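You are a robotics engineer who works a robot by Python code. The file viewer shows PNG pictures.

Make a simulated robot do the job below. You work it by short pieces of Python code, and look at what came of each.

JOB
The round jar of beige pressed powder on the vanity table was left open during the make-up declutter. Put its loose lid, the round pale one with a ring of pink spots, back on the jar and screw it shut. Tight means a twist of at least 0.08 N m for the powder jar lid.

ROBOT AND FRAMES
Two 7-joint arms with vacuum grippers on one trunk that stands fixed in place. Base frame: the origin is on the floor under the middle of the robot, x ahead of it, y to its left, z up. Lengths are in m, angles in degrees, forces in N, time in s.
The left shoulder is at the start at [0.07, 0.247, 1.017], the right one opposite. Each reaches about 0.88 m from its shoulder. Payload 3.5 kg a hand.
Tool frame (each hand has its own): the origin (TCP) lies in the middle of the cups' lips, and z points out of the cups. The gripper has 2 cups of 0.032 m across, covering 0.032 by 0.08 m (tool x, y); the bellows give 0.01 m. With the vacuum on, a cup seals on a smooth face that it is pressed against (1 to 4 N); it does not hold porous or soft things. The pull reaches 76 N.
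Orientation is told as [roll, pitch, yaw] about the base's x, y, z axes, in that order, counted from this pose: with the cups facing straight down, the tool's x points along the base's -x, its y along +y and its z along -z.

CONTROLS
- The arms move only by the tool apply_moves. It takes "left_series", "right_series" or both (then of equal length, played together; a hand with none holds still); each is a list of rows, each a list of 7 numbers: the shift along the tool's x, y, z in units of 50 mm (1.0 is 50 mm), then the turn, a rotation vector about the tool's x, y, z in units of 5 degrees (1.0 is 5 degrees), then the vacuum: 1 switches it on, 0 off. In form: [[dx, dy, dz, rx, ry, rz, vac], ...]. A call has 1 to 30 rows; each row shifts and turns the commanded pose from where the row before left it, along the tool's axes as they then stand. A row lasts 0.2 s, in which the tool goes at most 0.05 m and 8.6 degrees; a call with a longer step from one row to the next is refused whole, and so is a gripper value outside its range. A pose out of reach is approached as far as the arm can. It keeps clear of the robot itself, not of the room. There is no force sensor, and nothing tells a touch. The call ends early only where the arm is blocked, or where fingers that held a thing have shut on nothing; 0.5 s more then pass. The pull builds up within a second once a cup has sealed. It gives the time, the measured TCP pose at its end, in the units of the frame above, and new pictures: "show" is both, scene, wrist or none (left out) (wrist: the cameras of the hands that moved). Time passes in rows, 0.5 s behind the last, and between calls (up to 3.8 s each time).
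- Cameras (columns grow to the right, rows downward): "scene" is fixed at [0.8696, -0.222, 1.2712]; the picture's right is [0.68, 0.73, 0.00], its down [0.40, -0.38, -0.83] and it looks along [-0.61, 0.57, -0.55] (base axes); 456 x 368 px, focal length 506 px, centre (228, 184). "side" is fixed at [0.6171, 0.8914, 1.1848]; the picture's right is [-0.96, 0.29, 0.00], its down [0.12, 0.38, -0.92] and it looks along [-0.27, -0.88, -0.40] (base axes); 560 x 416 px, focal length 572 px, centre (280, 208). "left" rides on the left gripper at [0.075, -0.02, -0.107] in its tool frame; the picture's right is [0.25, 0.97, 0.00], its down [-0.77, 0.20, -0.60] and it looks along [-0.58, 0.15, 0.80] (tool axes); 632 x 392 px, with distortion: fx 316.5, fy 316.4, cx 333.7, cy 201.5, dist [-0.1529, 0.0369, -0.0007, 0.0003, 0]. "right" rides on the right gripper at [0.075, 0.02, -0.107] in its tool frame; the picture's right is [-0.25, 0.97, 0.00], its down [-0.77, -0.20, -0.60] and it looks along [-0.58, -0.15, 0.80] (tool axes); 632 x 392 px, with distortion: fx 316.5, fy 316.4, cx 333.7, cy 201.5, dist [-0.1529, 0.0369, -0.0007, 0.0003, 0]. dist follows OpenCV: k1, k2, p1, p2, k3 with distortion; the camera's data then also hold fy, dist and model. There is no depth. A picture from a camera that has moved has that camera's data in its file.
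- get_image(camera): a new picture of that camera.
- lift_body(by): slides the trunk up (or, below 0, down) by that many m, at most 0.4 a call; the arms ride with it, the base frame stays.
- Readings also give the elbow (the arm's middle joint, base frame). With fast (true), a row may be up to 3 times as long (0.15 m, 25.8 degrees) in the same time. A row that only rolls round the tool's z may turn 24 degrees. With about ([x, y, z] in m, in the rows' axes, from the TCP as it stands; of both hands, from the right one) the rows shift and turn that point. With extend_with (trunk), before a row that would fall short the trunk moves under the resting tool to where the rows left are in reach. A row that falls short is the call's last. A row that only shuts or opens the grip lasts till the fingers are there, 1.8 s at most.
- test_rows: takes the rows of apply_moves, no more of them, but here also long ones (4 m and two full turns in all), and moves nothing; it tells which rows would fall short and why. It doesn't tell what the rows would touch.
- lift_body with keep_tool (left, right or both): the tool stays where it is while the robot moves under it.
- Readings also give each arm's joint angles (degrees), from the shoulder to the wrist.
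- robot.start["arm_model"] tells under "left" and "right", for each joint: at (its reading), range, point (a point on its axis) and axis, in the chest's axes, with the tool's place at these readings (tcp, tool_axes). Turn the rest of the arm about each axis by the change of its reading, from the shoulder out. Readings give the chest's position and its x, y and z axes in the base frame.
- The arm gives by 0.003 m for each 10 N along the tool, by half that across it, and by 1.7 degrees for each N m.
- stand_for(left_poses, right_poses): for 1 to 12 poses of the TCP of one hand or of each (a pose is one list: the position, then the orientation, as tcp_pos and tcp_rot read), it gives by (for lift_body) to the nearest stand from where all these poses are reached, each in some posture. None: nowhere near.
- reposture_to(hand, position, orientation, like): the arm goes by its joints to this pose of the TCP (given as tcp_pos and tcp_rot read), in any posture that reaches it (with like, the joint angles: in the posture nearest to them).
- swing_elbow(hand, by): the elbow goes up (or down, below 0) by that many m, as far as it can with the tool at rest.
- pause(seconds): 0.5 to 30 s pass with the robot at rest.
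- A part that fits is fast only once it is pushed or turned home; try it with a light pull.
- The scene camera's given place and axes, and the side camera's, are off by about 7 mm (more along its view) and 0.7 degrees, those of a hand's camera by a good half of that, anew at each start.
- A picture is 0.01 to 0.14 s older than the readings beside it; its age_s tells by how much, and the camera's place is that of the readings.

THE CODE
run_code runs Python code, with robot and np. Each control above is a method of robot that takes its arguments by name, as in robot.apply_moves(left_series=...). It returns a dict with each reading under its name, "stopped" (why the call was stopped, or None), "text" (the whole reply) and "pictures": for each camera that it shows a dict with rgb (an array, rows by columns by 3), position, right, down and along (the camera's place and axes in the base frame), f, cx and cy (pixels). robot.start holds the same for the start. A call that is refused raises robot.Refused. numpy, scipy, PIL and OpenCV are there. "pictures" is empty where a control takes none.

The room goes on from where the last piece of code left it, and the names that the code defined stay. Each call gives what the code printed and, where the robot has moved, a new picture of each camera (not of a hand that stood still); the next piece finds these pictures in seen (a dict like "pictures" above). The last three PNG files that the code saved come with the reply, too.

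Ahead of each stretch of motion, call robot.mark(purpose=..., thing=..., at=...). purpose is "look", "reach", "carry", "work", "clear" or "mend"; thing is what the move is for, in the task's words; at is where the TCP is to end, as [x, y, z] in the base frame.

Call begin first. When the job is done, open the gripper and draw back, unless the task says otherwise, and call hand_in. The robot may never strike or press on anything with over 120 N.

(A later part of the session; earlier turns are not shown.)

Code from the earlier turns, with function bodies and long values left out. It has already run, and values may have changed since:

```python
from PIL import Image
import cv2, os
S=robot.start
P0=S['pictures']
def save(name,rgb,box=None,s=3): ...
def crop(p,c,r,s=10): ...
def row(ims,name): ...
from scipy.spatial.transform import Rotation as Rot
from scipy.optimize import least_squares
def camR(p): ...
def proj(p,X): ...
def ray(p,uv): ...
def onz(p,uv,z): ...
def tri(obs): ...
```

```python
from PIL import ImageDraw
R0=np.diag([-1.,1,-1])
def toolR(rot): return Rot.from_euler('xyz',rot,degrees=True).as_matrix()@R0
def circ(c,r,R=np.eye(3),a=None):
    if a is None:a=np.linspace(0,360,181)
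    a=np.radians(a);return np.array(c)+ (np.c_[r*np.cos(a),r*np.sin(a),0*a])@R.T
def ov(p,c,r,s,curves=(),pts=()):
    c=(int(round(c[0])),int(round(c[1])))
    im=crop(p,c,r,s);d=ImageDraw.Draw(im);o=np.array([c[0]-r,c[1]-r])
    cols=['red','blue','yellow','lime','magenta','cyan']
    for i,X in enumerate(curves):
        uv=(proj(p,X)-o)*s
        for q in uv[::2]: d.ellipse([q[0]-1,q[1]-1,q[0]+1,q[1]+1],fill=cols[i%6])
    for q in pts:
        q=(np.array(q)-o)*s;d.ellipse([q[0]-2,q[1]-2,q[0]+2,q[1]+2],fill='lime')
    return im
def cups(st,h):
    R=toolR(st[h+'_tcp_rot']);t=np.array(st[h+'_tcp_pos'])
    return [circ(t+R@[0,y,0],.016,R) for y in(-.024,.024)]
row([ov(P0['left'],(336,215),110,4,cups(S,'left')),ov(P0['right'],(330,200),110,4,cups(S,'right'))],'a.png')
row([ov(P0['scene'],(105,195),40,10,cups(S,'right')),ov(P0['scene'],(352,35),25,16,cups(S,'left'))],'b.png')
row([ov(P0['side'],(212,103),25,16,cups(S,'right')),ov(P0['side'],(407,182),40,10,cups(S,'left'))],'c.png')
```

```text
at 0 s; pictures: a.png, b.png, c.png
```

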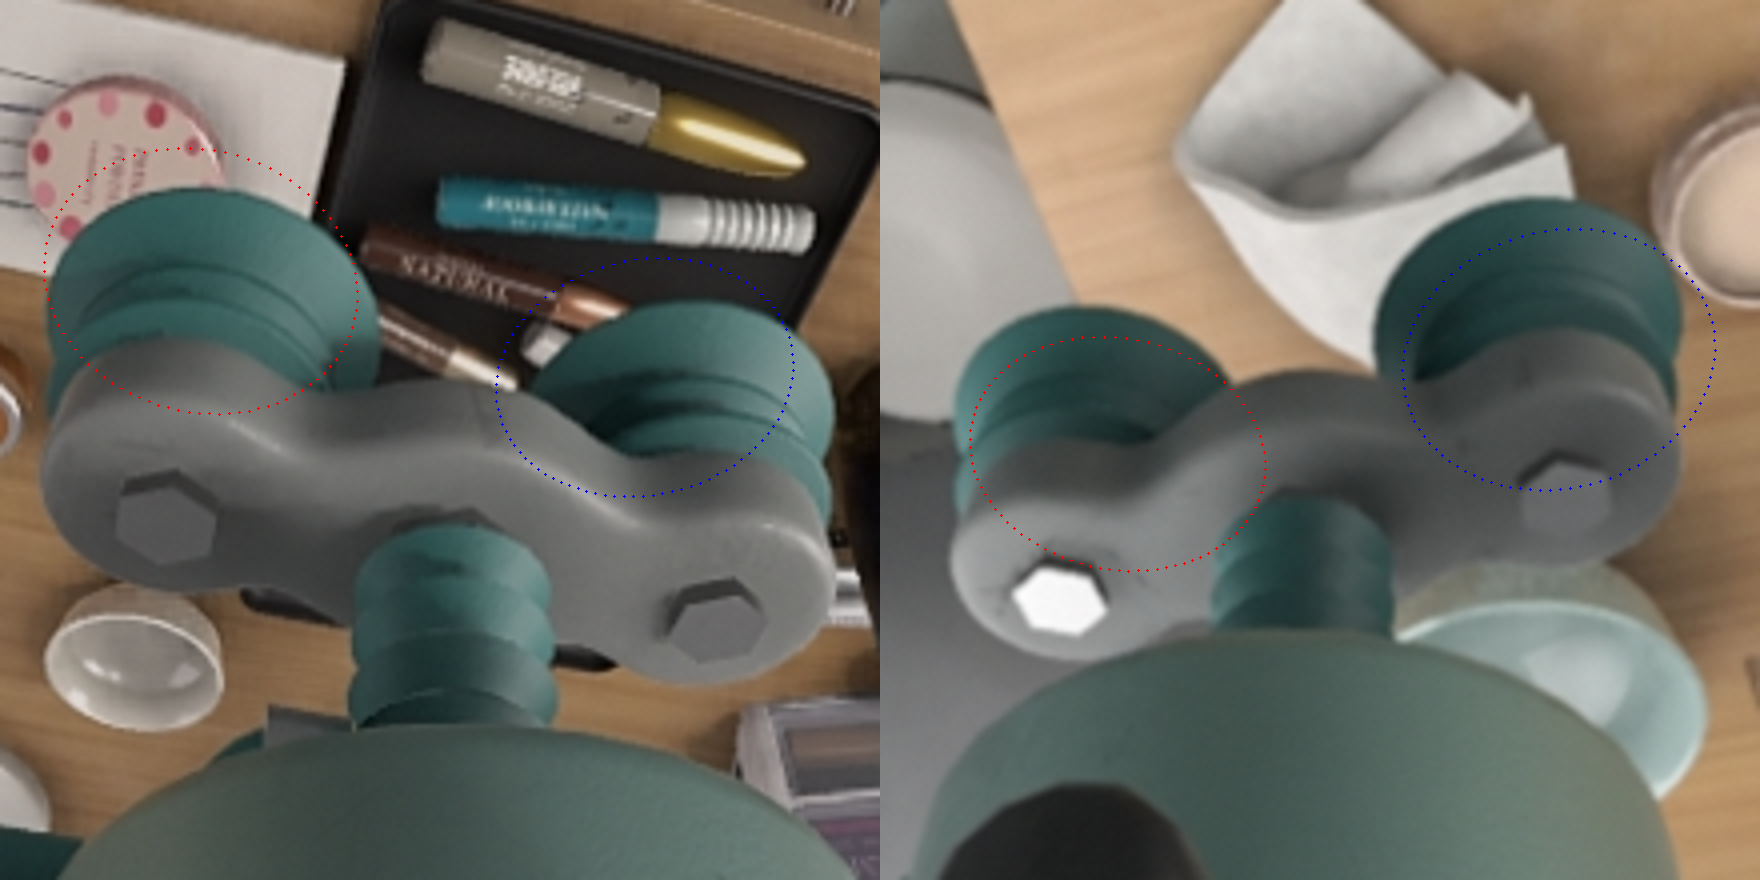

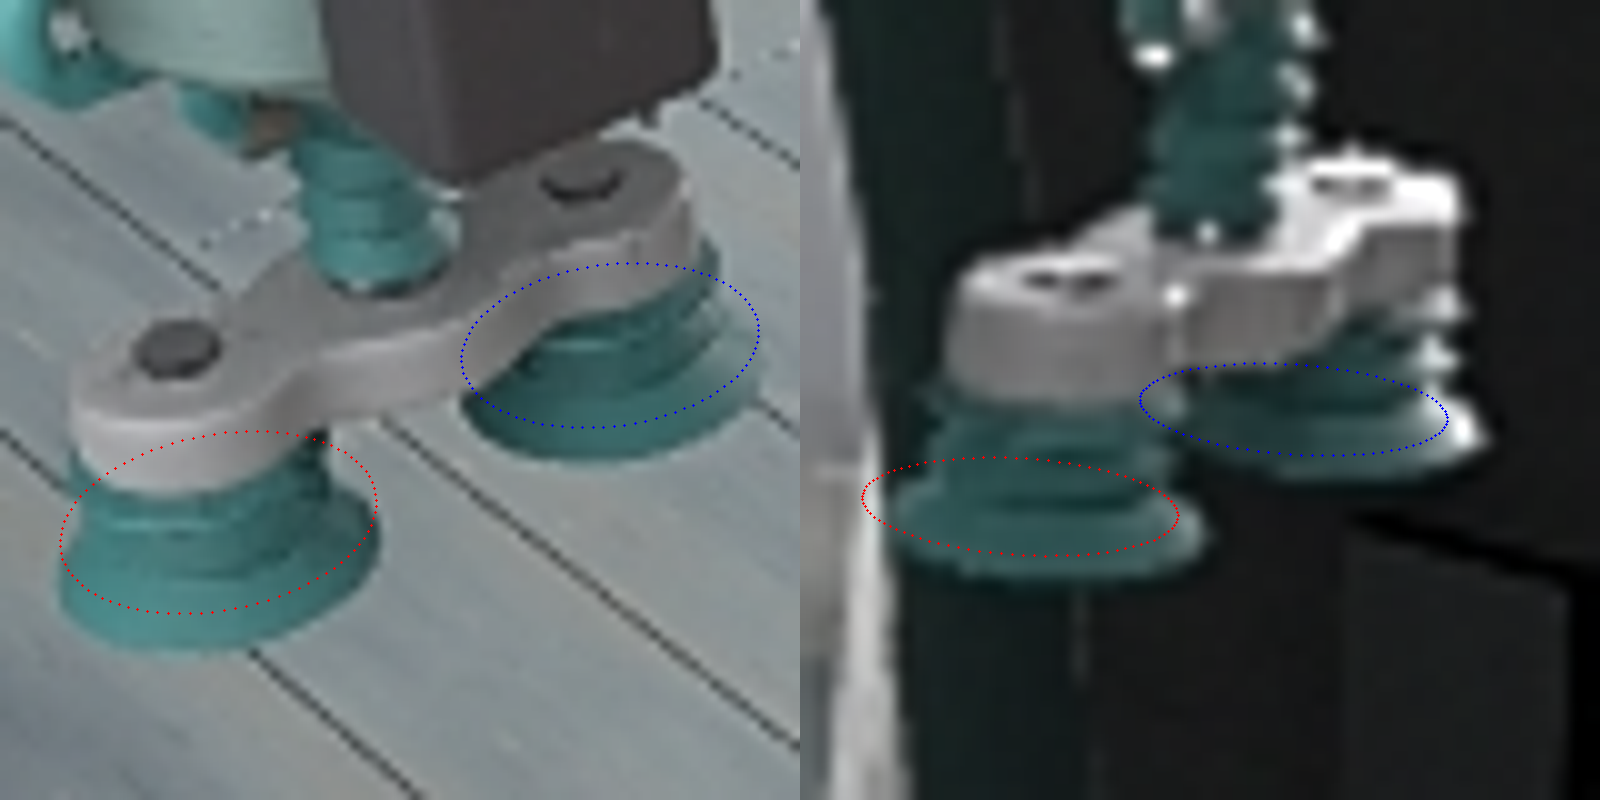

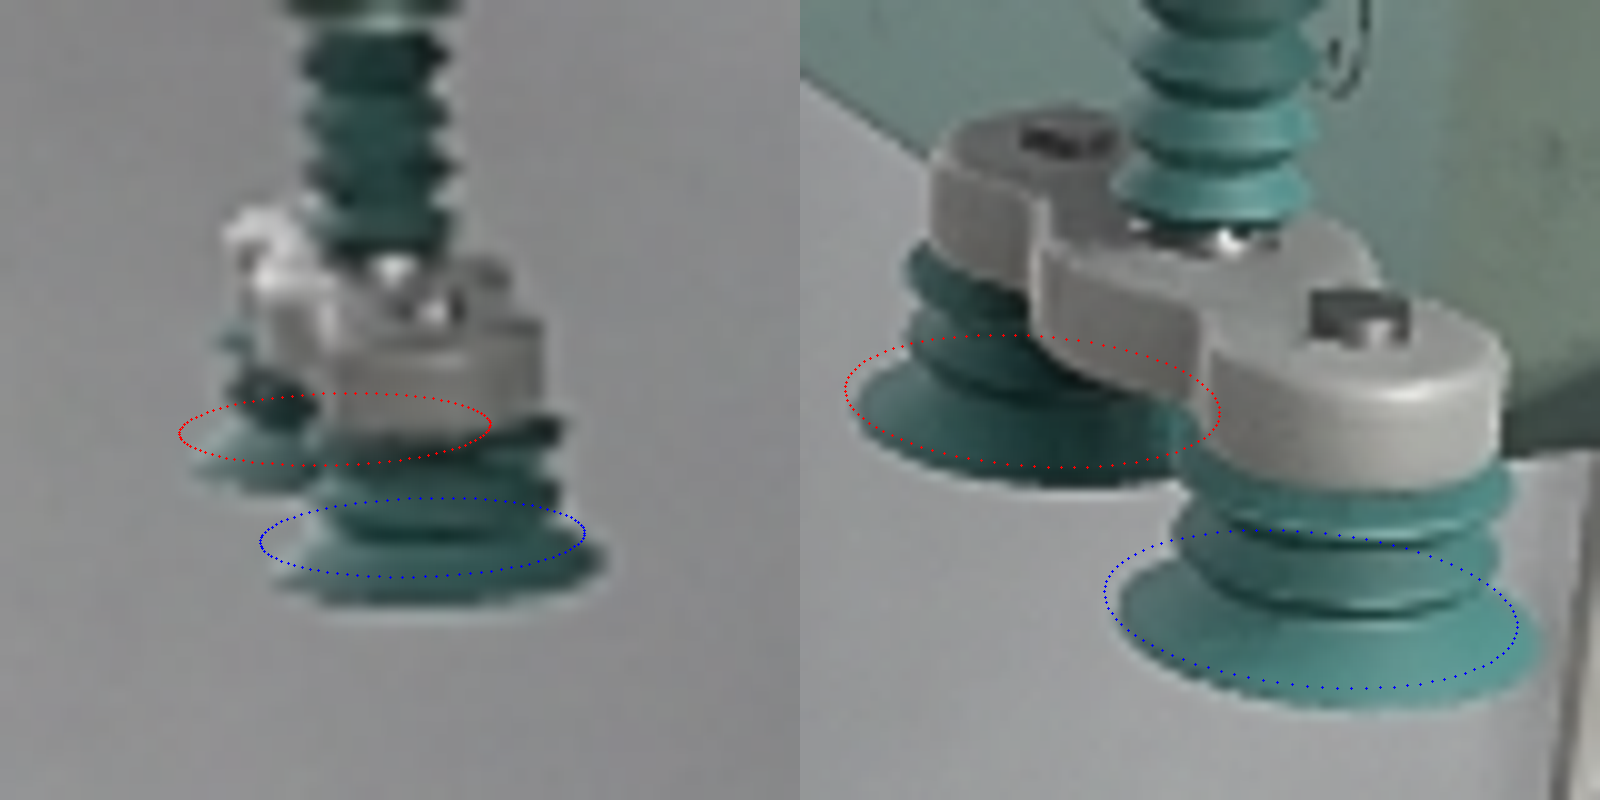

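```python
def mount(h):
    s=-1 if h=='left' else 1
    al=np.array([-0.584,-s*0.1535,0.797]);al/=np.linalg.norm(al)
    ri=np.array([-s*0.2536,0.9673,0]);ri-=al*(ri@al);ri/=np.linalg.norm(ri)
    return np.array([0.075,s*0.02,-0.107]),np.array([ri,np.cross(al,ri),al])
PAR={};PRI={}
def addp(n,v,sig=None):
    PAR[n]=np.atleast_1d(np.array(v,float)).copy()
    if sig is not None: PRI[n]=(PAR[n].copy(),np.array(sig,float)*np.ones(len(PAR[n])))
rad=np.radians
for c in('scene','side'): addp('c_'+c,np.zeros(6),[.004,.004,.007]+[rad(.45)]*3)
for c in('left','right'): addp('c_'+c,np.zeros(6),[.0025,.0025,.004]+[rad(.27)]*3)
POSE={};PIC={}
def addpose(k,h,pos,rot,sp=.0005,sr=.06):
    POSE[(k,h)]=(np.array(pos,float),toolR(rot));addp(f't_{k}_{h}',np.zeros(6),[sp]*3+[rad(sr)]*3)
def rv(v): return cv2.Rodrigues(np.asarray(v,float))[0]
def pose(k,h,Q=None):
    Q=Q or PAR;t,R=POSE[(k,h)];d=Q[f't_{k}_{h}'];return t+d[:3],rv(d[3:])@R
def camfrom(c,t=None,R=None,Q=None,rgb=None):
    Q=Q or PAR;p=dict(P0[c]);d=Q['c_'+c]
    if c in('left','right'):
        m,M=mount(c);pos=t+R@m;C=M@R.T
    else: pos=p['position'];C=camR(p)
    pos=pos+d[:3]@C;C=rv(d[3:])@C
    p.update(position=pos,right=C[0],down=C[1],along=C[2])
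    if rgb is not None:p['rgb']=rgb
    return p
def cam(k,c,Q=None):
    t,R=pose(k,c,Q) if c in('left','right') else (None,None)
    return camfrom(c,t,R,Q,PIC[(k,c)]['rgb'])
for c in P0: PIC[(0,c)]=P0[c]
addpose(0,'left',[0.3917,0.5,1.0071],[0,0,0]);addpose(0,'right',[0.4585,-0.0167,0.9618],[0.02,0.02,0])
PT=[]  # (k,cam,fn or name,uv,sig)
def lm(name,obs,sig=.5):
    for k,c,uv in obs: PT.append((k,c,name,np.array(uv,float),sig))
    if name not in PAR: addp(name,tri([(cam(k,c),uv) for k,c,uv in obs])[0])
r_=lambda x,y:(0,'right',(380+x/5,y/5));l_=lambda x,y:(0,'left',(x/4.5,30+y/4.5))
sc_=lambda x,y:(0,'scene',(200+x/5,130+y/5));sd_=lambda x,y:(0,'side',(x/5,190+y/5))
lm('bj',[r_(608,650),l_(303,502),sc_(430,925),sd_(820,500)])
lm('tj',[r_(846,586),l_(476,526),sc_(560,814),sd_(858,608)])
lm('be',[r_(642,128),l_(238,122),sc_(162,710),sd_(1200,457)],.7)
lm('te',[r_(858,85),l_(399,153),sc_(270,642),sd_(1238,538)],.7)
lm('pal1',[r_(858,1020),l_(570,866),sc_(1015,1027),sd_(338,703)])
lm('pal2',[r_(822,1215),l_(602,1015)])
lm('pal3',[l_(925,938),sc_(1260,780),sd_(320,1050)],.7)
lm('pal4',[l_(924,1080),r_(1210,1130)])
lm('card1',[l_(932,305),sc_(608,448),sd_(1348,860)])
lm('card2',[l_(920,612),sc_(850,583),sd_(937,942)])
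lm('card3',[l_(1403,407),sc_(830,298)],.8)
lm('pot',[l_(977,803),sc_(1062,595),sd_(684,1004)])
lm('spill',[r_(965,600),l_(591,578),sd_(808,706)],.7)
lm('button',[r_(1131,1322),(0,'left',(506/2.5,751/2.5))])
lm('tcorner',[(0,'right',(226,62)),sd_(1118,95)],.8)
lm('cloth',[r_(55,632),sd_(893,246)],.7)
# lid spots
sl=lambda x,y:(0,'side',(202+(x-560)/7,360+y/7));ll=lambda x,y:(0,'left',(217+(x-1120)/7,105+y/7))
for i,(a,b) in enumerate([((829,179),(1254,268)),((923,187),(1296,208)),((991,230),(1373,183)),((1017,295),(1455,202)),((990,363),(1520,257)),((740,205),(1261,341)),((686,263),(1305,397))]):
    lm(f'spot{i}',[sl(*a),ll(*b)],.4)
addp('zb',[-.028],.01);addp('lip',[.016,0],[.0003,.0004])
def bolt(k,h,y):
    def f(Q):
        t,R=pose(k,h,Q);return t+R@[0,y,Q['zb'][0]]
    return f
for c,h,y,uv in [('left','left',-.024,(226+166/4,105+524/4)),('left','left',.024,(226+718/4,105+628/4)),
  ('right','right',-.024,(220+(1060-880)/4,90+601/4)),('right','right',.024,(220+(1567-880)/4,90+502/4)),
  ('scene','right',-.024,(65+17.6,155+34.4)),('scene','right',.024,(65+58,155+17)),
  ('side','left',.024,(367+56.0,142+30.3)),('side','left',-.024,(367+26.8,142+13.0))]:
    PT.append((0,c,bolt(0,h,y),np.array(uv),.5))
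CI=[] # (k,cam,fn->(centre,r,R),pts,sig)
def lip(k,h,y):
    def f(Q):
        t,R=pose(k,h,Q);return t+R@[0,y,Q['lip'][1]],Q['lip'][0],R
    return f
def Z(o,s,pts,dx=0): return np.array([[o[0]+(x-dx)/s,o[1]+y/s] for x,y in pts])
CI+=[[0,'left',lip(0,'left',-.024),Z((226,105),4,[(50,290),(90,225),(200,187),(310,222),(378,320)]),.6],
[0,'left',lip(0,'left',.024),Z((226,105),4,[(560,355),(620,315),(710,301),(800,338),(834,410)]),.6],
[0,'right',lip(0,'right',-.024),Z((220,90),4,[(954,415),(990,340),(1085,306),(1170,328),(1225,378)],880),.6],
[0,'right',lip(0,'right',.024),Z((220,90),4,[(1374,335),(1430,240),(1540,198),(1640,228),(1683,310)],880),.6],
[0,'scene',lip(0,'right',-.024),Z((65,155),10,[(59,585),(100,638),(190,652),(310,620),(380,540)]),.5],
[0,'scene',lip(0,'right',.024),Z((65,155),10,[(463,400),(500,445),(590,461),(700,435)]),.5],
[0,'scene',lip(0,'left',-.024),Z((327,10),16,[(890,525),(960,565),(1070,578),(1170,568),(1205,535)],800),.5],
[0,'scene',lip(0,'left',.024),Z((327,10),16,[(1240,468),(1350,480),(1440,468),(1482,438)],800),.5],
[0,'side',lip(0,'right',.024),Z((187,78),16,[(275,578),(340,603),(430,606),(540,592),(604,562)]),.5],
[0,'side',lip(0,'left',.024),Z((367,142),10,[(1120,610),(1190,675),(1370,709),(1490,690),(1538,645)],800),.5],
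[0,'side',lip(0,'left',-.024),Z((367,142),10,[(860,408),(920,460),(1080,487),(1160,480)],800),.5]]
addp('jar',[.567,.083,.757]);addp('rrim',[.028]);addp('lid',[.52,.434,.7585]);addp('rlid',[.03])
I3=np.eye(3)
rim=lambda Q:(Q['jar'],Q['rrim'][0],I3);lidtop=lambda Q:(Q['lid'],Q['rlid'][0],I3)
CI+=[[0,'scene',rim,Z((204,298),10,[(186,370),(240,255),(400,194),(550,245),(621,370),(560,490),(400,545),(250,497)]),.4],
[0,'side',rim,Z((121,222),10,[(1018,360),(1080,288),(1230,253),(1340,275),(1378,320),(1320,383),(1170,417),(1060,402)],800),.4],
[0,'right',rim,Z((400,100),10,[(186,480),(255,318),(480,214),(620,265),(674,400),(600,570),(390,661),(240,610)]),.4],
[0,'left',rim,Z((-10,87),10,[(920,255),(1040,332),(1130,445),(1156,530),(1130,600),(1070,620),(950,588)],800),.4],
[0,'left',lidtop,Z((217,105),7,[(1230,290),(1265,205),(1390,156),(1500,198),(1560,290),(1262,385)],1120),.5],
[0,'side',lidtop,Z((202,360),7,[(645,310),(700,213),(850,160),(980,190),(1047,290),(665,375)],560),.5],
[0,'scene',lidtop,Z((330,170),7,[(152,260),(200,325),(300,354),(380,335),(410,290)]),.7]]
def cdist(p,c,r,R,pts):
    v=ray(p,pts);n=R[:,2];X=p['position']+v*(((c-p['position'])@n)/(v@n))[:,None]
    L=(X-c)@R;a=np.degrees(np.arctan2(L[:,1],L[:,0]))
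    for _ in range(2):
        u=proj(p,circ(c,r,R,a));T=(proj(p,circ(c,r,R,a+.1))-u)/.1
        a=a+np.clip(((pts-u)*T).sum(1)/(T*T).sum(1),-10,10)
    T/=np.linalg.norm(T,axis=1)[:,None];e=pts-u
    return e[:,0]*T[:,1]-e[:,1]*T[:,0]
EX=[]
def resid(Q,det=False):
    cc={};out=[];lab=[]
    def C(k,c):
        if (k,c) not in cc: cc[(k,c)]=cam(k,c,Q)
        return cc[(k,c)]
    for k,c,n,uv,s in PT:
        X=Q[n] if isinstance(n,str) else n(Q);out.append((proj(C(k,c),X)[0]-uv)/s);lab.append((k,c,n if isinstance(n,str) else 'fn',s))
    for k,c,f,pts,s in CI:
        out.append(cdist(C(k,c),*f(Q),pts)/s);lab.append((k,c,'circ',s))
    for n,(v,s) in PRI.items(): out.append((Q[n]-v)/s);lab.append(('pri',n,'',1))
    for f in EX: out.append(np.atleast_1d(f(Q)));lab.append(('ex','','',1))
    return list(zip(lab,out)) if det else np.concatenate(out)
def solve(names=None,show=(),it=12):
    names=list(names or PAR);ix=np.cumsum([0]+[len(PAR[n]) for n in names])
    def un(x):
        Q=dict(PAR)
        for i,n in enumerate(names):Q[n]=x[ix[i]:ix[i+1]]
        return Q
    r=least_squares(lambda x:resid(un(x)),np.concatenate([PAR[n] for n in names]),x_scale=.001,loss='soft_l1',f_scale=2,max_nfev=it)
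    PAR.update(un(r.x));sd=np.sqrt(np.diag(np.linalg.pinv(r.jac.T@r.jac)))
    print('rms',np.sqrt(np.mean(r.fun**2)),len(r.fun))
    for i,n in enumerate(names):
        if n in show:print(n,PAR[n]*1000,'+-',np.round(sd[ix[i]:ix[i+1]]*1000,2))
import time;t0=time.time()
solve(show=['jar','rrim','lid','rlid','zb','lip','spill','tcorner','card1','card2','c_left','c_right','c_scene','c_side','cloth','spot0','spot3','spot6'])
print(time.time()-t0)
for l,o in resid(PAR,True):
    if np.abs(o).max()>1.8:print(l,o)
```

```text
rms 0.5548658147088447 277
c_scene [ 2.931  -2.7957  1.7467 -1.1425  5.9866 -3.6164] +- [1.88 1.63 1.66 2.38 2.69 2.18]
c_side [-1.8205 -0.2916  0.923  -3.1624  0.2269 -2.2627] +- [1.31 1.22 1.66 1.74 1.89 2.58]
c_left [-0.647  -2.4076  5.8911 -2.8658  8.8373  0.5176] +- [0.26 0.42 0.47 2.71 2.02 1.58]
c_right [ 1.8211  3.4326 -3.6789  1.0359 -5.1204 -1.0432] +- [0.3  0.47 0.5  3.04 2.2  2.06]
card1 [471.1507 361.0721 747.2407] +- [0.87 0.78 1.  ]
card2 [568.4413 360.7363 747.2178] +- [0.93 0.83 1.02]
spill [584.9606 252.5568 741.4609] +- [1.11 0.97 1.14]
tcorner [ 427.5294 -118.9047  740.2471] +- [1.16 1.48 2.26]
cloth [532.8201  30.8017 761.5028] +- [1.08 0.95 1.44]
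spot0 [516.4923 403.8966 759.2539] +- [0.87 0.79 1.07]
spot3 [495.4178 437.2435 759.3684] +- [0.87 0.76 1.06]
spot6 [541.3006 415.0115 758.5188] +- [0.9  0.8  1.09]
zb [-26.6407] +- [0.44]
lip [16.2222  0.0172] +- [0.09 0.39]
jar [567.1574  84.0396 763.9217] +- [0.8  0.65 0.87]
rrim [27.481] +- [0.13]
lid [519.7665 429.939  759.1122] +- [0.84 0.72 0.93]
rlid [30.2046] +- [0.2]
11.233562231063843
(0, 'left', 'bj', 0.5) [-1.2824 -2.7626]
(0, 'scene', 'bj', 0.5) [2.0202 0.6396]
(0, 'left', 'tj', 0.5) [-1.1511 -2.1012]
(0, 'side', 'tj', 0.5) [-1.8699  0.0367]
('pri', 'c_left', '', 1) [-0.2588 -0.963   1.4728 -0.6081  1.8753  0.1098]
at 0 s; pictures: none, as the robot has not moved
```

```python
J=PAR['jar']
cv=[circ(J,.0284),circ(J-[0,0,.009],.0305),circ([J[0],J[1],.741],.0305),circ(J+[0,0,.003],.057)]
row([ov(cam(0,'scene'),(244,330),50,8,cv),ov(cam(0,'side'),(161,255),50,8,cv)],'a.png')
row([ov(cam(0,'right'),(430,140),66,6,cv),ov(cam(0,'left'),(30,127),40,10,cv)],'b.png')
print('cloth peak',tri([(cam(0,'side'),(880/5,190+100/5)),(cam(0,'right'),(220+(1176-880)/4,90+155/4))]))
print('bowl',tri([(cam(0,'side'),(277/5,190+150/5)),(cam(0,'right'),(372,275))]))
print('glass',tri([(cam(0,'side'),(272/5,190+340/5)),(cam(0,'scene'),(200+948/5,130+1000/5))]))
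def longrow(t0,Ra,t1,Rb,v=0):
    return list(Ra.T@(np.array(t1)-t0)/.05)+list(np.degrees(Rot.from_matrix(Ra.T@Rb).as_rotvec())/5)+[v]
OFF=np.array([0,-.017,0])
def tcpfor(c,yaw,off=None):
    R=toolR([0,0,yaw]);return np.array(c)-R@(OFF if off is None else off),R
L=PAR['lid']
for y0 in (120,135,150):
    W=[(np.array(S['left_tcp_pos']),toolR([0,0,0])),tcpfor(L+[0,0,.04],80),tcpfor(L,80),tcpfor(L+[0,0,.05],80),tcpfor(J+[0,0,.04],y0),tcpfor(J,y0)]+[tcpfor(J,y0-a) for a in range(30,361,15)]
    rows=[longrow(*W[i],*W[i+1]) for i in range(len(W)-1)]
    r=robot.test_rows(left_series=rows);print(y0,{k:v for k,v in r.items()})
```

```text
cloth peak (array([ 0.5159, -0.0715,  0.766 ]), [array([4.1122, 1.636 ]), array([-0.11  ,  7.5349])])
bowl (array([ 0.7226, -0.028 ,  0.7965]), [array([-0.0383, -0.037 ]), array([ 0.0045, -0.0625])])
glass (array([0.7097, 0.1696, 0.8263]), [array([-0.235 ,  0.0878]), array([-0.2555, -0.1543])])
120 {'stopped': None, 'text': "left hand would fall short: row 26, 27, 28 (row 26: the arm would meet the robot's body; short by 0.004 m and 15.0 degrees; another posture of the arm reaches the last pose; with extend_with the robot looks for a place from which the rows are in reach)", 'left hand would fall short': "row 26, 27, 28 (row 26: the arm would meet the robot's body; short by 0.004 m and 15.0 degrees; another posture of the arm reaches the last pose; with extend_with the robot looks for a place from which the rows are in reach)", 'pictures': {}}
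135 {'stopped': None, 'text': "left hand would fall short: row 27, 28 (row 27: the arm would meet the robot's body; short by 0.004 m and 15.0 degrees; another posture of the arm reaches the last pose; with extend_with the robot looks for a place from which the rows are in reach)", 'left hand would fall short': "row 27, 28 (row 27: the arm would meet the robot's body; short by 0.004 m and 15.0 degrees; another posture of the arm reaches the last pose; with extend_with the robot looks for a place from which the rows are in reach)", 'pictures': {}}
150 {'stopped': None, 'text': "left hand would fall short: row 28 (row 28: the arm would meet the robot's body; short by 0.004 m and 15.0 degrees; another posture of the arm reaches the last pose; with extend_with the robot looks for a place from which the rows are in reach)", 'left hand would fall short': "row 28 (row 28: the arm would meet the robot's body; short by 0.004 m and 15.0 degrees; another posture of the arm reaches the last pose; with extend_with the robot looks for a place from which the rows are in reach)", 'pictures': {}}
at 0 s; pictures: scene, side, a.png, b.png
```

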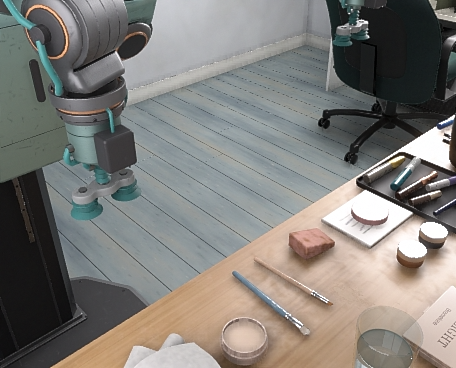

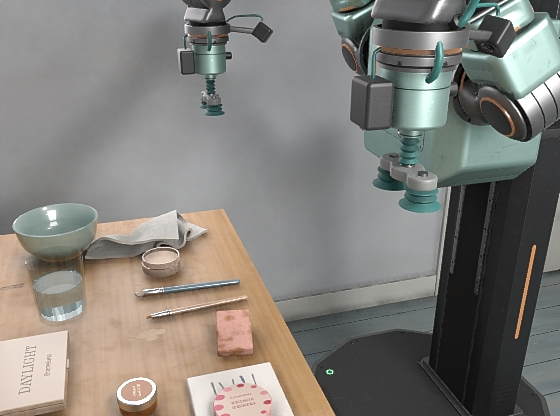

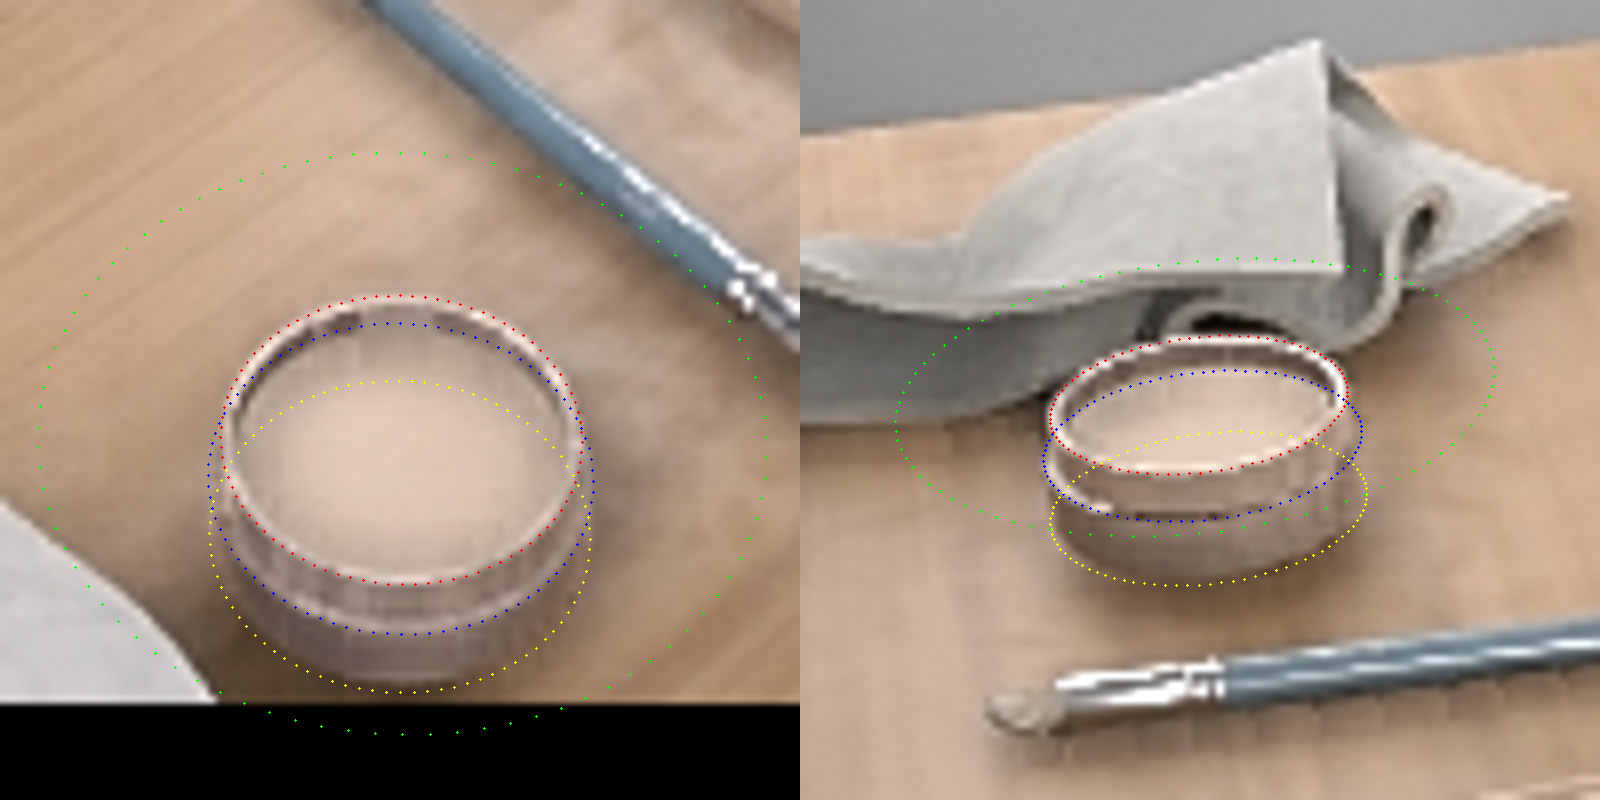

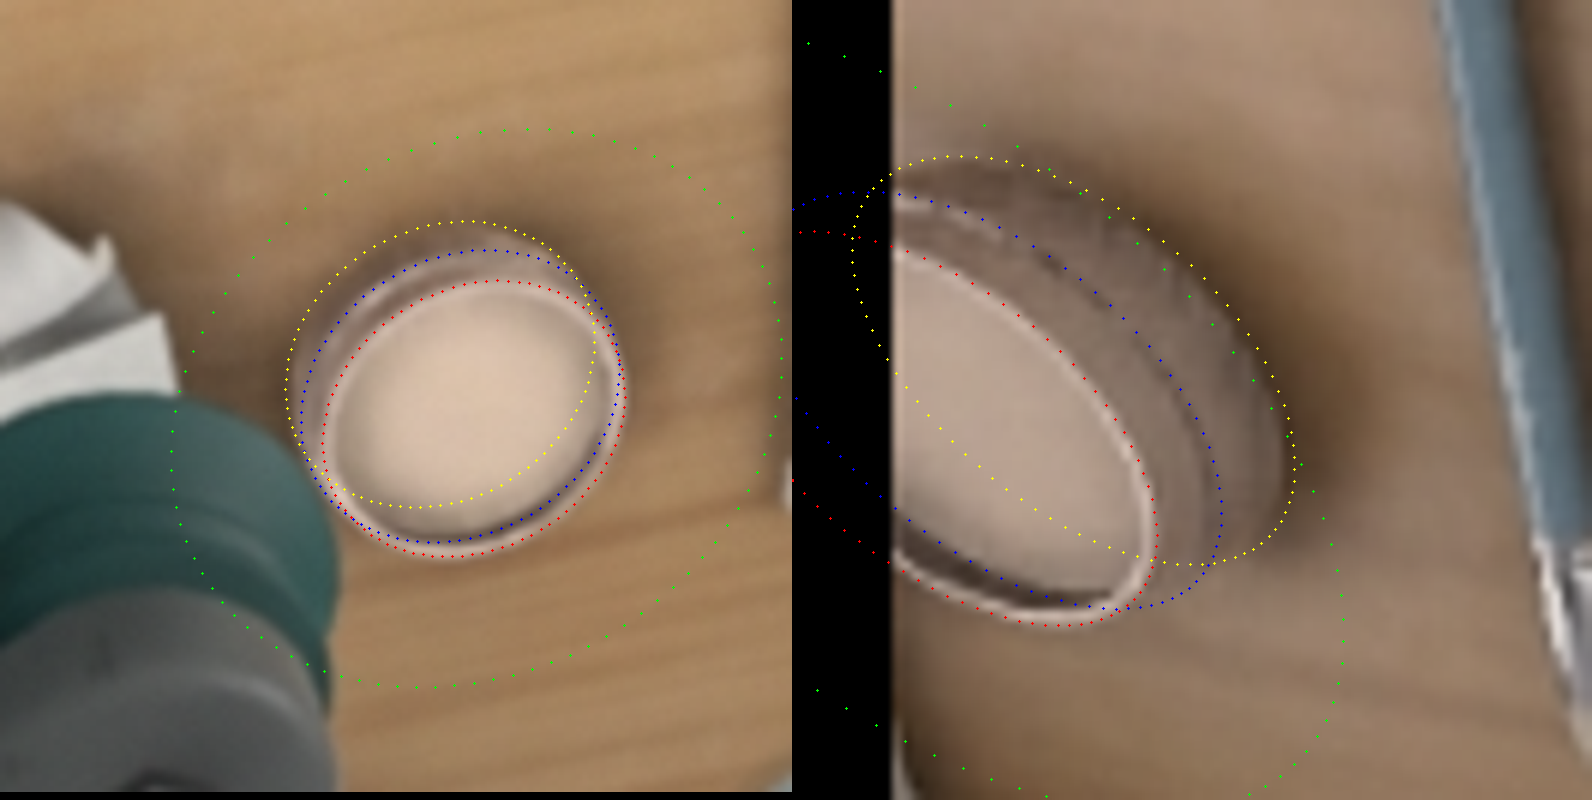

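```python
def test(W):
    rows=[longrow(*W[i],*W[i+1]) for i in range(len(W)-1)]
    return robot.test_rows(left_series=rows)['text']
B=[(np.array(S['left_tcp_pos']),toolR([0,0,0])),tcpfor(L+[0,0,.04],80),tcpfor(L,80),tcpfor(L+[0,0,.05],80)]
for y0 in (165,180,195,210,225):
    print(y0,test(B+[tcpfor(J+[0,0,.04],y0),tcpfor(J,y0)]+[tcpfor(J,y) for y in np.linspace(y0,-195,20)[1:]]))
u=np.array([-.109,-.09,0]);u/=np.linalg.norm(u)
for yaw in (130,0):
    print(yaw,test(B+[tcpfor(J+[0,0,.04],yaw)]+[tcpfor(J+[0,0,.04]+u*d,yaw) for d in np.arange(1,10)*.01]))
print(test(B+[tcpfor(J+[0,0,.04],0),tcpfor(J,-100),tcpfor(J,-180)]+[tcpfor(J+u*d,-180) for d in np.arange(1,10)*.01]))
print(test(B+[tcpfor(J+[0,0,.04],0),tcpfor(J,-100),tcpfor(J,-180)]+[tcpfor(J,-180-a) for a in np.arange(1,12)*3]))
```

```text
165 every row is in reach
180 every row is in reach
195 every row is in reach
210 left hand would fall short: row 4, 5, 6 (row 4: joint 5, 7 at its end (1 is at the shoulder); short by 0.036 m and 13.0 degrees; another posture of the arm reaches the last pose; with extend_with the robot looks for a place from which the rows are in reach)
225 left hand would fall short: row 4, 5, 6 (row 4: joint 5, 7 at its end (1 is at the shoulder); short by 0.068 m and 27.0 degrees; another posture of the arm reaches the last pose; with extend_with the robot looks for a place from which the rows are in reach)
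130 left hand would fall short: row 10, 11, 12, 13 (row 10: the arm would meet the robot's body; short by 0.011 m and 0.0 degrees; the last pose is in reach with the trunk moved by 0.2 m; with extend_with the robot looks for a place from which the rows are in reach)
0 left hand would fall short: row 13 (row 13: the arm would meet the other arm; short by 0.006 m and 0.0 degrees; the last pose is in reach with the trunk moved by 0.15 m; with extend_with the robot looks for a place from which the rows are in reach)
left hand would fall short: row 12, 13, 14, 15 (row 12: the arm would meet the robot's body; short by 0.009 m and 0.0 degrees; the last pose is in reach with the trunk moved by 0.15 m; with extend_with the robot looks for a place from which the rows are in reach)
left hand would fall short: row 13, 14, 15, 16, 17 (row 13: the arm would meet the robot's body; short by 0.002 m and 5.0 degrees; another posture of the arm reaches the last pose; with extend_with the robot looks for a place from which the rows are in reach)
at 0 s; pictures: scene, side
```

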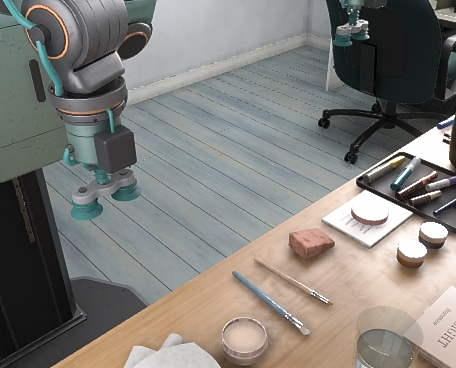

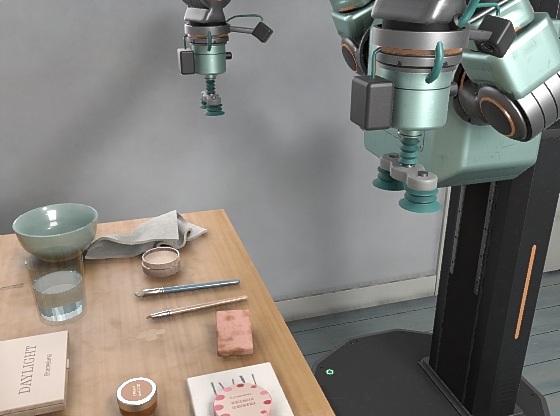

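```python
CMD={'t':pose(0,'left')[0].copy(),'R':toolR([0,0,0])};LOG=[]
def rows_for(W,vac):
    W=[(CMD['t'],CMD['R'])]+list(W)
    vs=vac if hasattr(vac,'__len__') else [vac]*(len(W)-1)
    return [[float(x) for x in longrow(*W[i],*W[i+1],vs[i])] for i in range(len(W)-1)]
def eul(R): return Rot.from_matrix(R@R0.T).as_euler('xyz',degrees=True)
def go(W,vac,**kw):
    rows=rows_for(W,vac)
    r=robot.apply_moves(left_series=rows,**kw)
    CMD['t'],CMD['R']=np.array(W[-1][0]),W[-1][1]
    LOG.append((dict(CMD),r));print(r['text']);print('stopped',r['stopped'],'cmd',CMD['t'],eul(CMD['R']),'err mm',(np.array(r['left_tcp_pos'])-CMD['t'])*1000)
    return r
def ease(n,a=3,b=None):
    b=a if b is None else b
    v=np.minimum(1,np.minimum((np.arange(n)+.7)/max(a,.7),(n-np.arange(n)-.3)/max(b,.7)));return np.cumsum(v)/v.sum()
def bez(P,s):
    P=np.array(P,float);u=np.linspace(0,1,400)[:,None]
    C=(1-u)**3*P[0]+3*u*(1-u)**2*P[1]+3*u*u*(1-u)*P[2]+u**3*P[3]
    d=np.r_[0,np.cumsum(np.linalg.norm(np.diff(C,axis=0),axis=1))];d/=d[-1]
    return np.c_[[np.interp(s,d,C[:,i]) for i in range(3)]].T
t1,R1=tcpfor(L+[0,0,.028],90)
n=13;s=ease(n,3)
pts=bez([CMD['t'],CMD['t']+[.05,-.03,-.05],t1+[0,0,.08],t1],ease(n,3,5))
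W=[(pts[i],toolR([0,0,90*s[i]])) for i in range(n)]
rw=np.array(rows_for(W,0));print(np.linalg.norm(rw[:,:3],axis=1)*50,rw[:,5]*5)
tt=robot.test_rows(left_series=rw.tolist())['text'];print(tt)
assert 'every row' in tt
robot.mark(purpose='reach',thing='powder jar lid',at=[float(x) for x in tcpfor(L,90)[0]])
r1=go(W,0)
```

```text
[ 6.5269 15.8504 25.1727 27.9691 27.9686 27.9676 27.9657 27.9622 26.2805 20.6892 15.0994  9.5089  3.916 ] [-2.0192 -4.9038 -7.7885 -8.6538 -8.6538 -8.6538 -8.6538 -8.6538 -8.6538 -8.6538 -7.7885 -4.9038 -2.0192]
every row is in reach
Traceback (most recent call last):
  File "code9", line 30, in <module>
    r1=go(W,0)
  File "code9", line 10, in go
    r=robot.apply_moves(left_series=rows,**kw)
Refused: row 4 steps farther than a row can; nothing moved
at 0 s; pictures: scene, side
```

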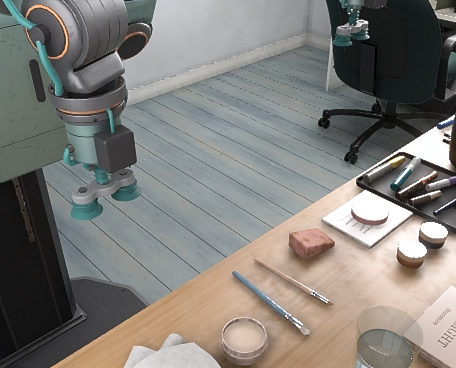

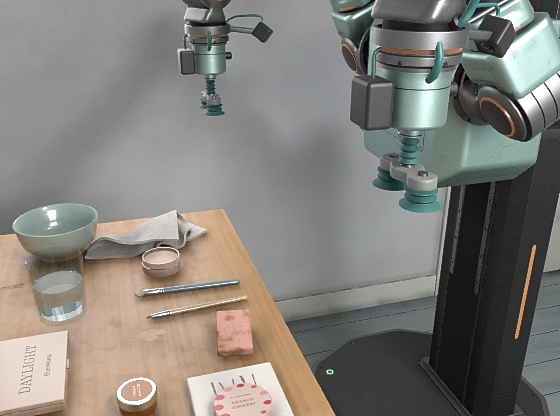

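```python
n=14;s=ease(n,3)
pts=bez([CMD['t'],CMD['t']+[.05,-.03,-.05],t1+[0,0,.08],t1],ease(n,3,5))
W=[(pts[i],toolR([0,0,90*s[i]])) for i in range(n)]
r1=go(W,0)
```

```text
time: 3.2
left_tcp_pos: [0.5031, 0.4295, 0.7867]
left_tcp_rot: [0.3, -0.1, 89.9]
left_joint angles: [129.0, 0.4, -37.3, 103.6, -31.8, -27.9, 80.2]
left_elbow: [0.365, 0.2664, 1.2229]
right_tcp_pos: [0.4586, -0.0168, 0.9613]
right_tcp_rot: [0.1, 0.1, 0.0]
right_joint angles: [154.6, -4.7, 39.4, 104.4, 20.0, -51.1, 22.0]
right_elbow: [0.2432, -0.1972, 1.3273]
left joints allow a turn about the tool's z of: [270.0, -110.0]
trunk travel left (down, up): [-0.513, 0.327]
chest position: [0.0002, -0.0003, 1.0176]
chest axes: [[1.0, 0.0, -0.0002], [0.0, 1.0, 0.0001], [0.0002, -0.0001, 1.0]]
stopped None cmd [0.5028 0.4299 0.7871] [ 0.  0. 90.] err mm [ 0.3335 -0.439  -0.4122]
at 3 s; pictures: scene, left, side
```

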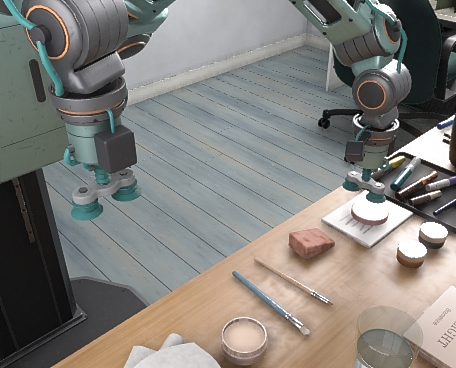

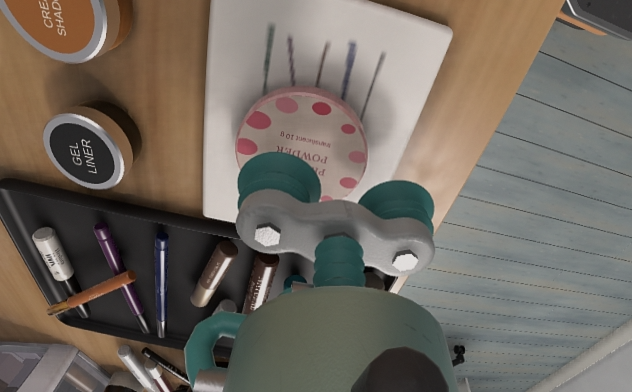

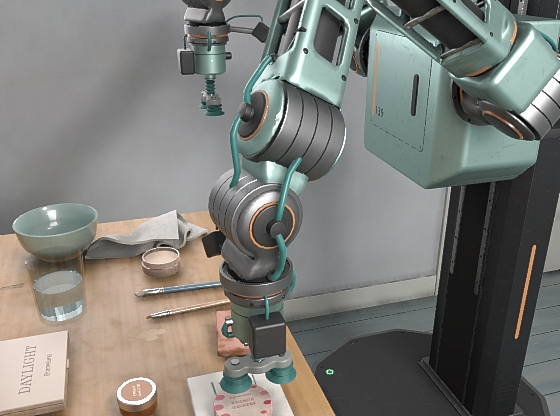

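```python
def toolfromcam(p,h='left'):
    m,M=mount(h);R=(M.T@camR(p)).T;return p['position']-R@m,R
for c in seen: PIC[(1,c)]=seen[c]
t,R=toolfromcam(seen['left']);print(t,eul(R))
t0_,R0_=toolfromcam(P0['left']);print(t0_,eul(R0_))
g=robot.get_image(camera='left');print(g['text']);t,R=toolfromcam(g['pictures']['left']);print(t,eul(R))
addpose(1,'left',(t+np.array(r1['left_tcp_pos'])+CMD['t'])/3,eul(R))
c1=cam(1,'left')
def lips(k,h='left'):return [circ(*lip(k,h,y)(PAR)) for y in(-.024,.024)]
ov(c1,(325,125),135,5,[circ(L,.0302)]+lips(1),[proj(c1,PAR[n])[0] for n in PAR if n.startswith('spot') or n.startswith('card')]).save('a.png')
row([ov(cam(1,'scene'),(368,197),40,10,[circ(L,.0302)]+lips(1)),ov(cam(1,'side'),(255,375),50,8,[circ(L,.0302)]+lips(1))],'b.png')
```

```text
[0.5017 0.4298 0.7871] [ 0.1099 -0.0194 89.932 ]
[0.3925 0.5008 1.0075] [ 0.0052  0.0513 -0.0192]
taken
[0.5017 0.4298 0.7871] [ 0.1099 -0.0194 89.932 ]
at 3 s; pictures: a.png, b.png
```

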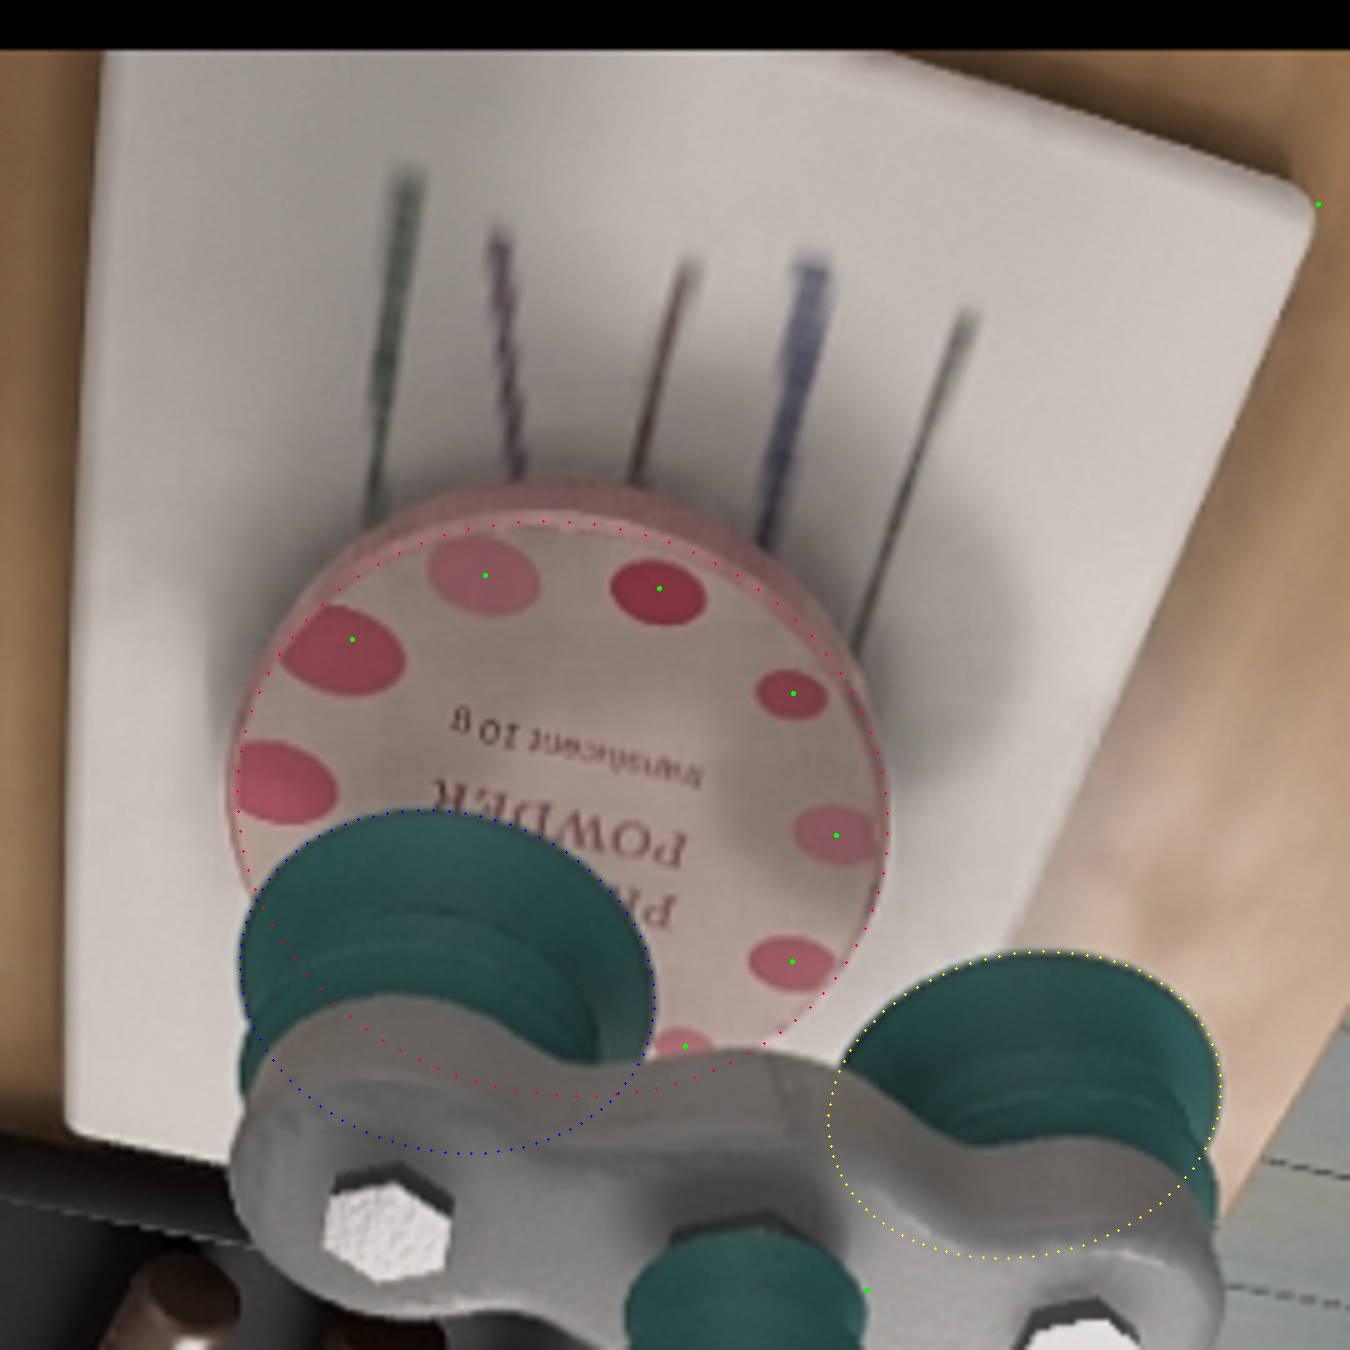

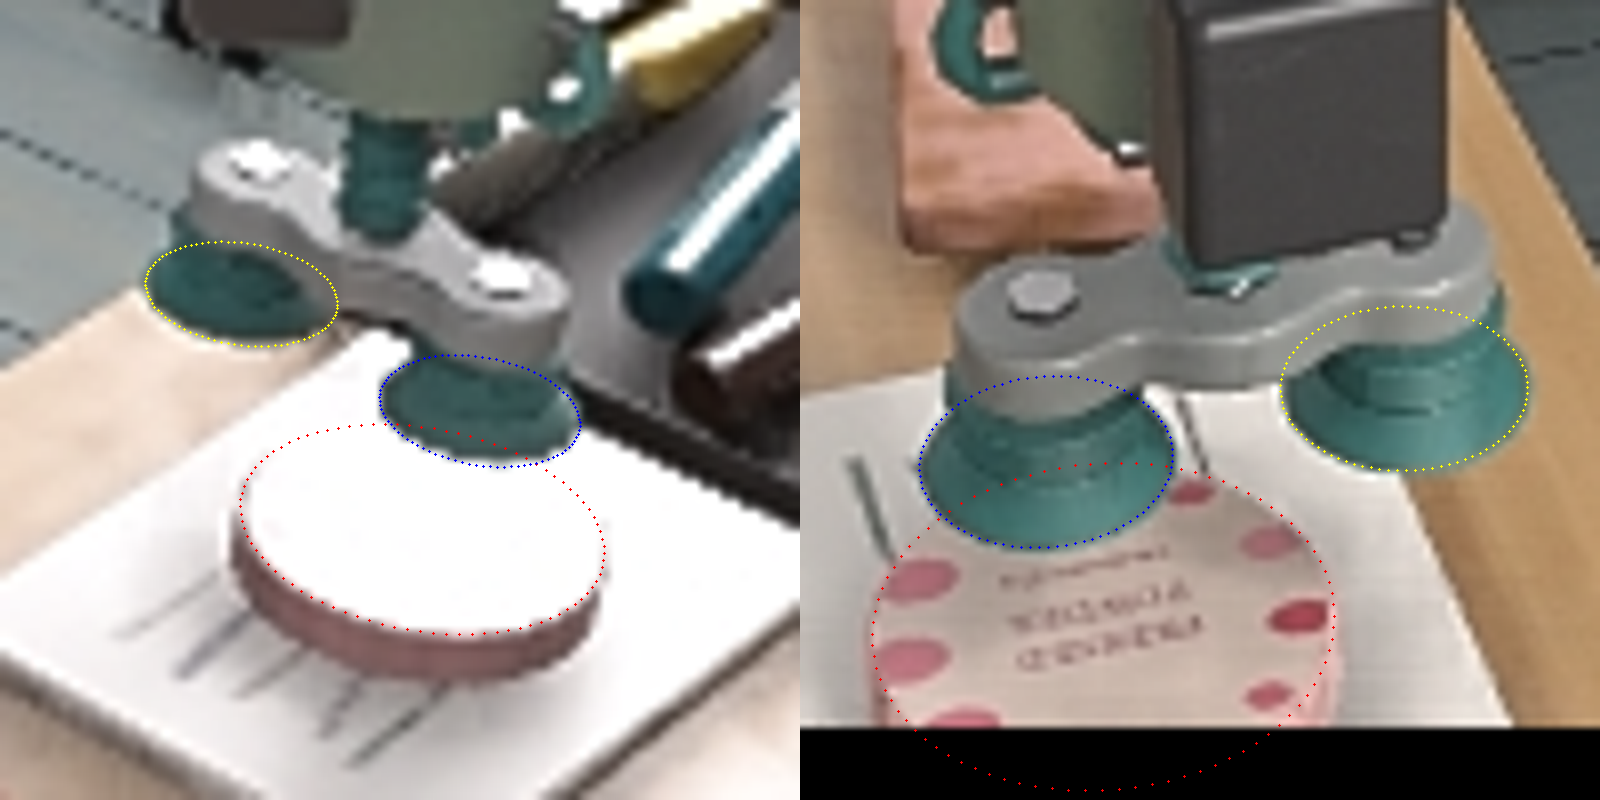

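```python
o=(190,-10)
for n_,uv in [('spot0',(658,592)),('spot1',(791,695)),('spot2',(837,834)),('spot3',(792,963)),('spot5',(484,576))]:
    lm(n_,[(1,'left',Z(o,5,[uv])[0])],.5)
addp('rlab',[.0296]);label=lambda Q:(Q['lid'],Q['rlab'][0],I3)
CI.append([1,'left',label,Z(o,5,[(238,790),(280,652),(330,603),(440,543),(560,526),(690,560),(790,622),(850,703),(879,820),(868,905),(835,970)]),.6])
CI+=[[1,'scene',lip(1,'left',.024),Z((328,157),10,[(145,288),(190,327),(270,340),(325,325)]),.6],
[1,'scene',lip(1,'left',-.024),Z((328,157),10,[(379,402),(420,445),(500,462),(560,450),(581,420)]),.6],
[1,'side',lip(1,'left',-.024),Z((205,325),8,[(918,470),(955,528),(1040,550),(1135,521),(1174,455)],800),.5],
[1,'side',lip(1,'left',.024),Z((205,325),8,[(1282,392),(1320,452),(1410,473),(1495,447),(1530,388)],800),.5]]
PT.append((1,'side',bolt(1,'left',-.024),Z((205,325),8,[(1043,290)],800)[0],.5))
for e in CI:
    if e[2] is lidtop: e[4]=1.0
EX.append(lambda Q:np.array([(Q[f'spot{i}'][2]-Q['lid'][2])/.0002 for i in range(7)]))
solve(show=['jar','lid','rlab','spill','c_left','t_1_left','t_0_left','card1'])
L=PAR['lid'].copy();print(pose(1,'left')[0]-CMD['t'])
tg,Rg=tcpfor(L-[0,0,.0045],90);ts=CMD['t'].copy()
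fr=[.2,.5,.74,.88,.96,1,1,1]
W=[(np.r_[(ts+(tg-ts)*min(1,f*1.5))[:2],(ts+(tg-ts)*f)[2]],Rg) for f in fr]
robot.mark(purpose='reach',thing='powder jar lid',at=[float(x) for x in tg])
r2=go(W,[0,0,0,1,1,1,1,1])
```

```text
rms 0.5317211803401148 332
c_left [-0.6212 -2.4517  5.8118 -2.6397  8.9981  0.4127] +- [0.24 0.36 0.46 2.07 1.83 1.54]
t_0_left [ 0.0567 -0.0139 -0.1635  0.0844  0.0772 -0.3027] +- [0.42 0.43 0.41 1.   1.02 1.01]
card1 [471.2209 360.9804 747.3058] +- [0.6  0.66 0.87]
spill [585.0228 252.4272 741.5164] +- [0.9  0.85 1.  ]
jar [567.2225  83.9316 763.9562] +- [0.59 0.54 0.7 ]
lid [519.946  429.883  759.6076] +- [0.44 0.46 0.63]
t_1_left [-0.1294  0.0322  0.0422 -0.067  -0.0731 -0.0536] +- [0.41 0.39 0.41 1.05 1.03 1.04]
rlab [29.7914] +- [0.16]
[-0.0004 -0.0002 -0.0001]
time: 4.9
left_tcp_pos: [0.5033, 0.4306, 0.7577]
left_tcp_rot: [-0.4, -0.2, 89.9]
left_joint angles: [125.0, 1.0, -36.7, 102.8, -31.9, -24.0, 80.5]
left_elbow: [0.377, 0.2743, 1.2032]
right_tcp_pos: [0.458, -0.0171, 0.9615]
right_tcp_rot: [0.1, 0.1, 0.0]
right_joint angles: [154.5, -4.7, 39.3, 104.4, 20.0, -51.0, 22.1]
right_elbow: [0.2467, -0.197, 1.3267]
left joints allow a turn about the tool's z of: [270.0, -110.0]
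trunk travel left (down, up): [-0.513, 0.327]
chest position: [-0.0002, -0.0003, 1.0183]
chest axes: [[1.0, 0.0001, 0.0006], [-0.0001, 1.0, 0.0005], [-0.0006, -0.0005, 1.0]]
stopped None cmd [0.5029 0.4299 0.7551] [ 0.  0. 90.] err mm [0.354  0.717  2.5924]
at 5 s; pictures: scene, left, side
```

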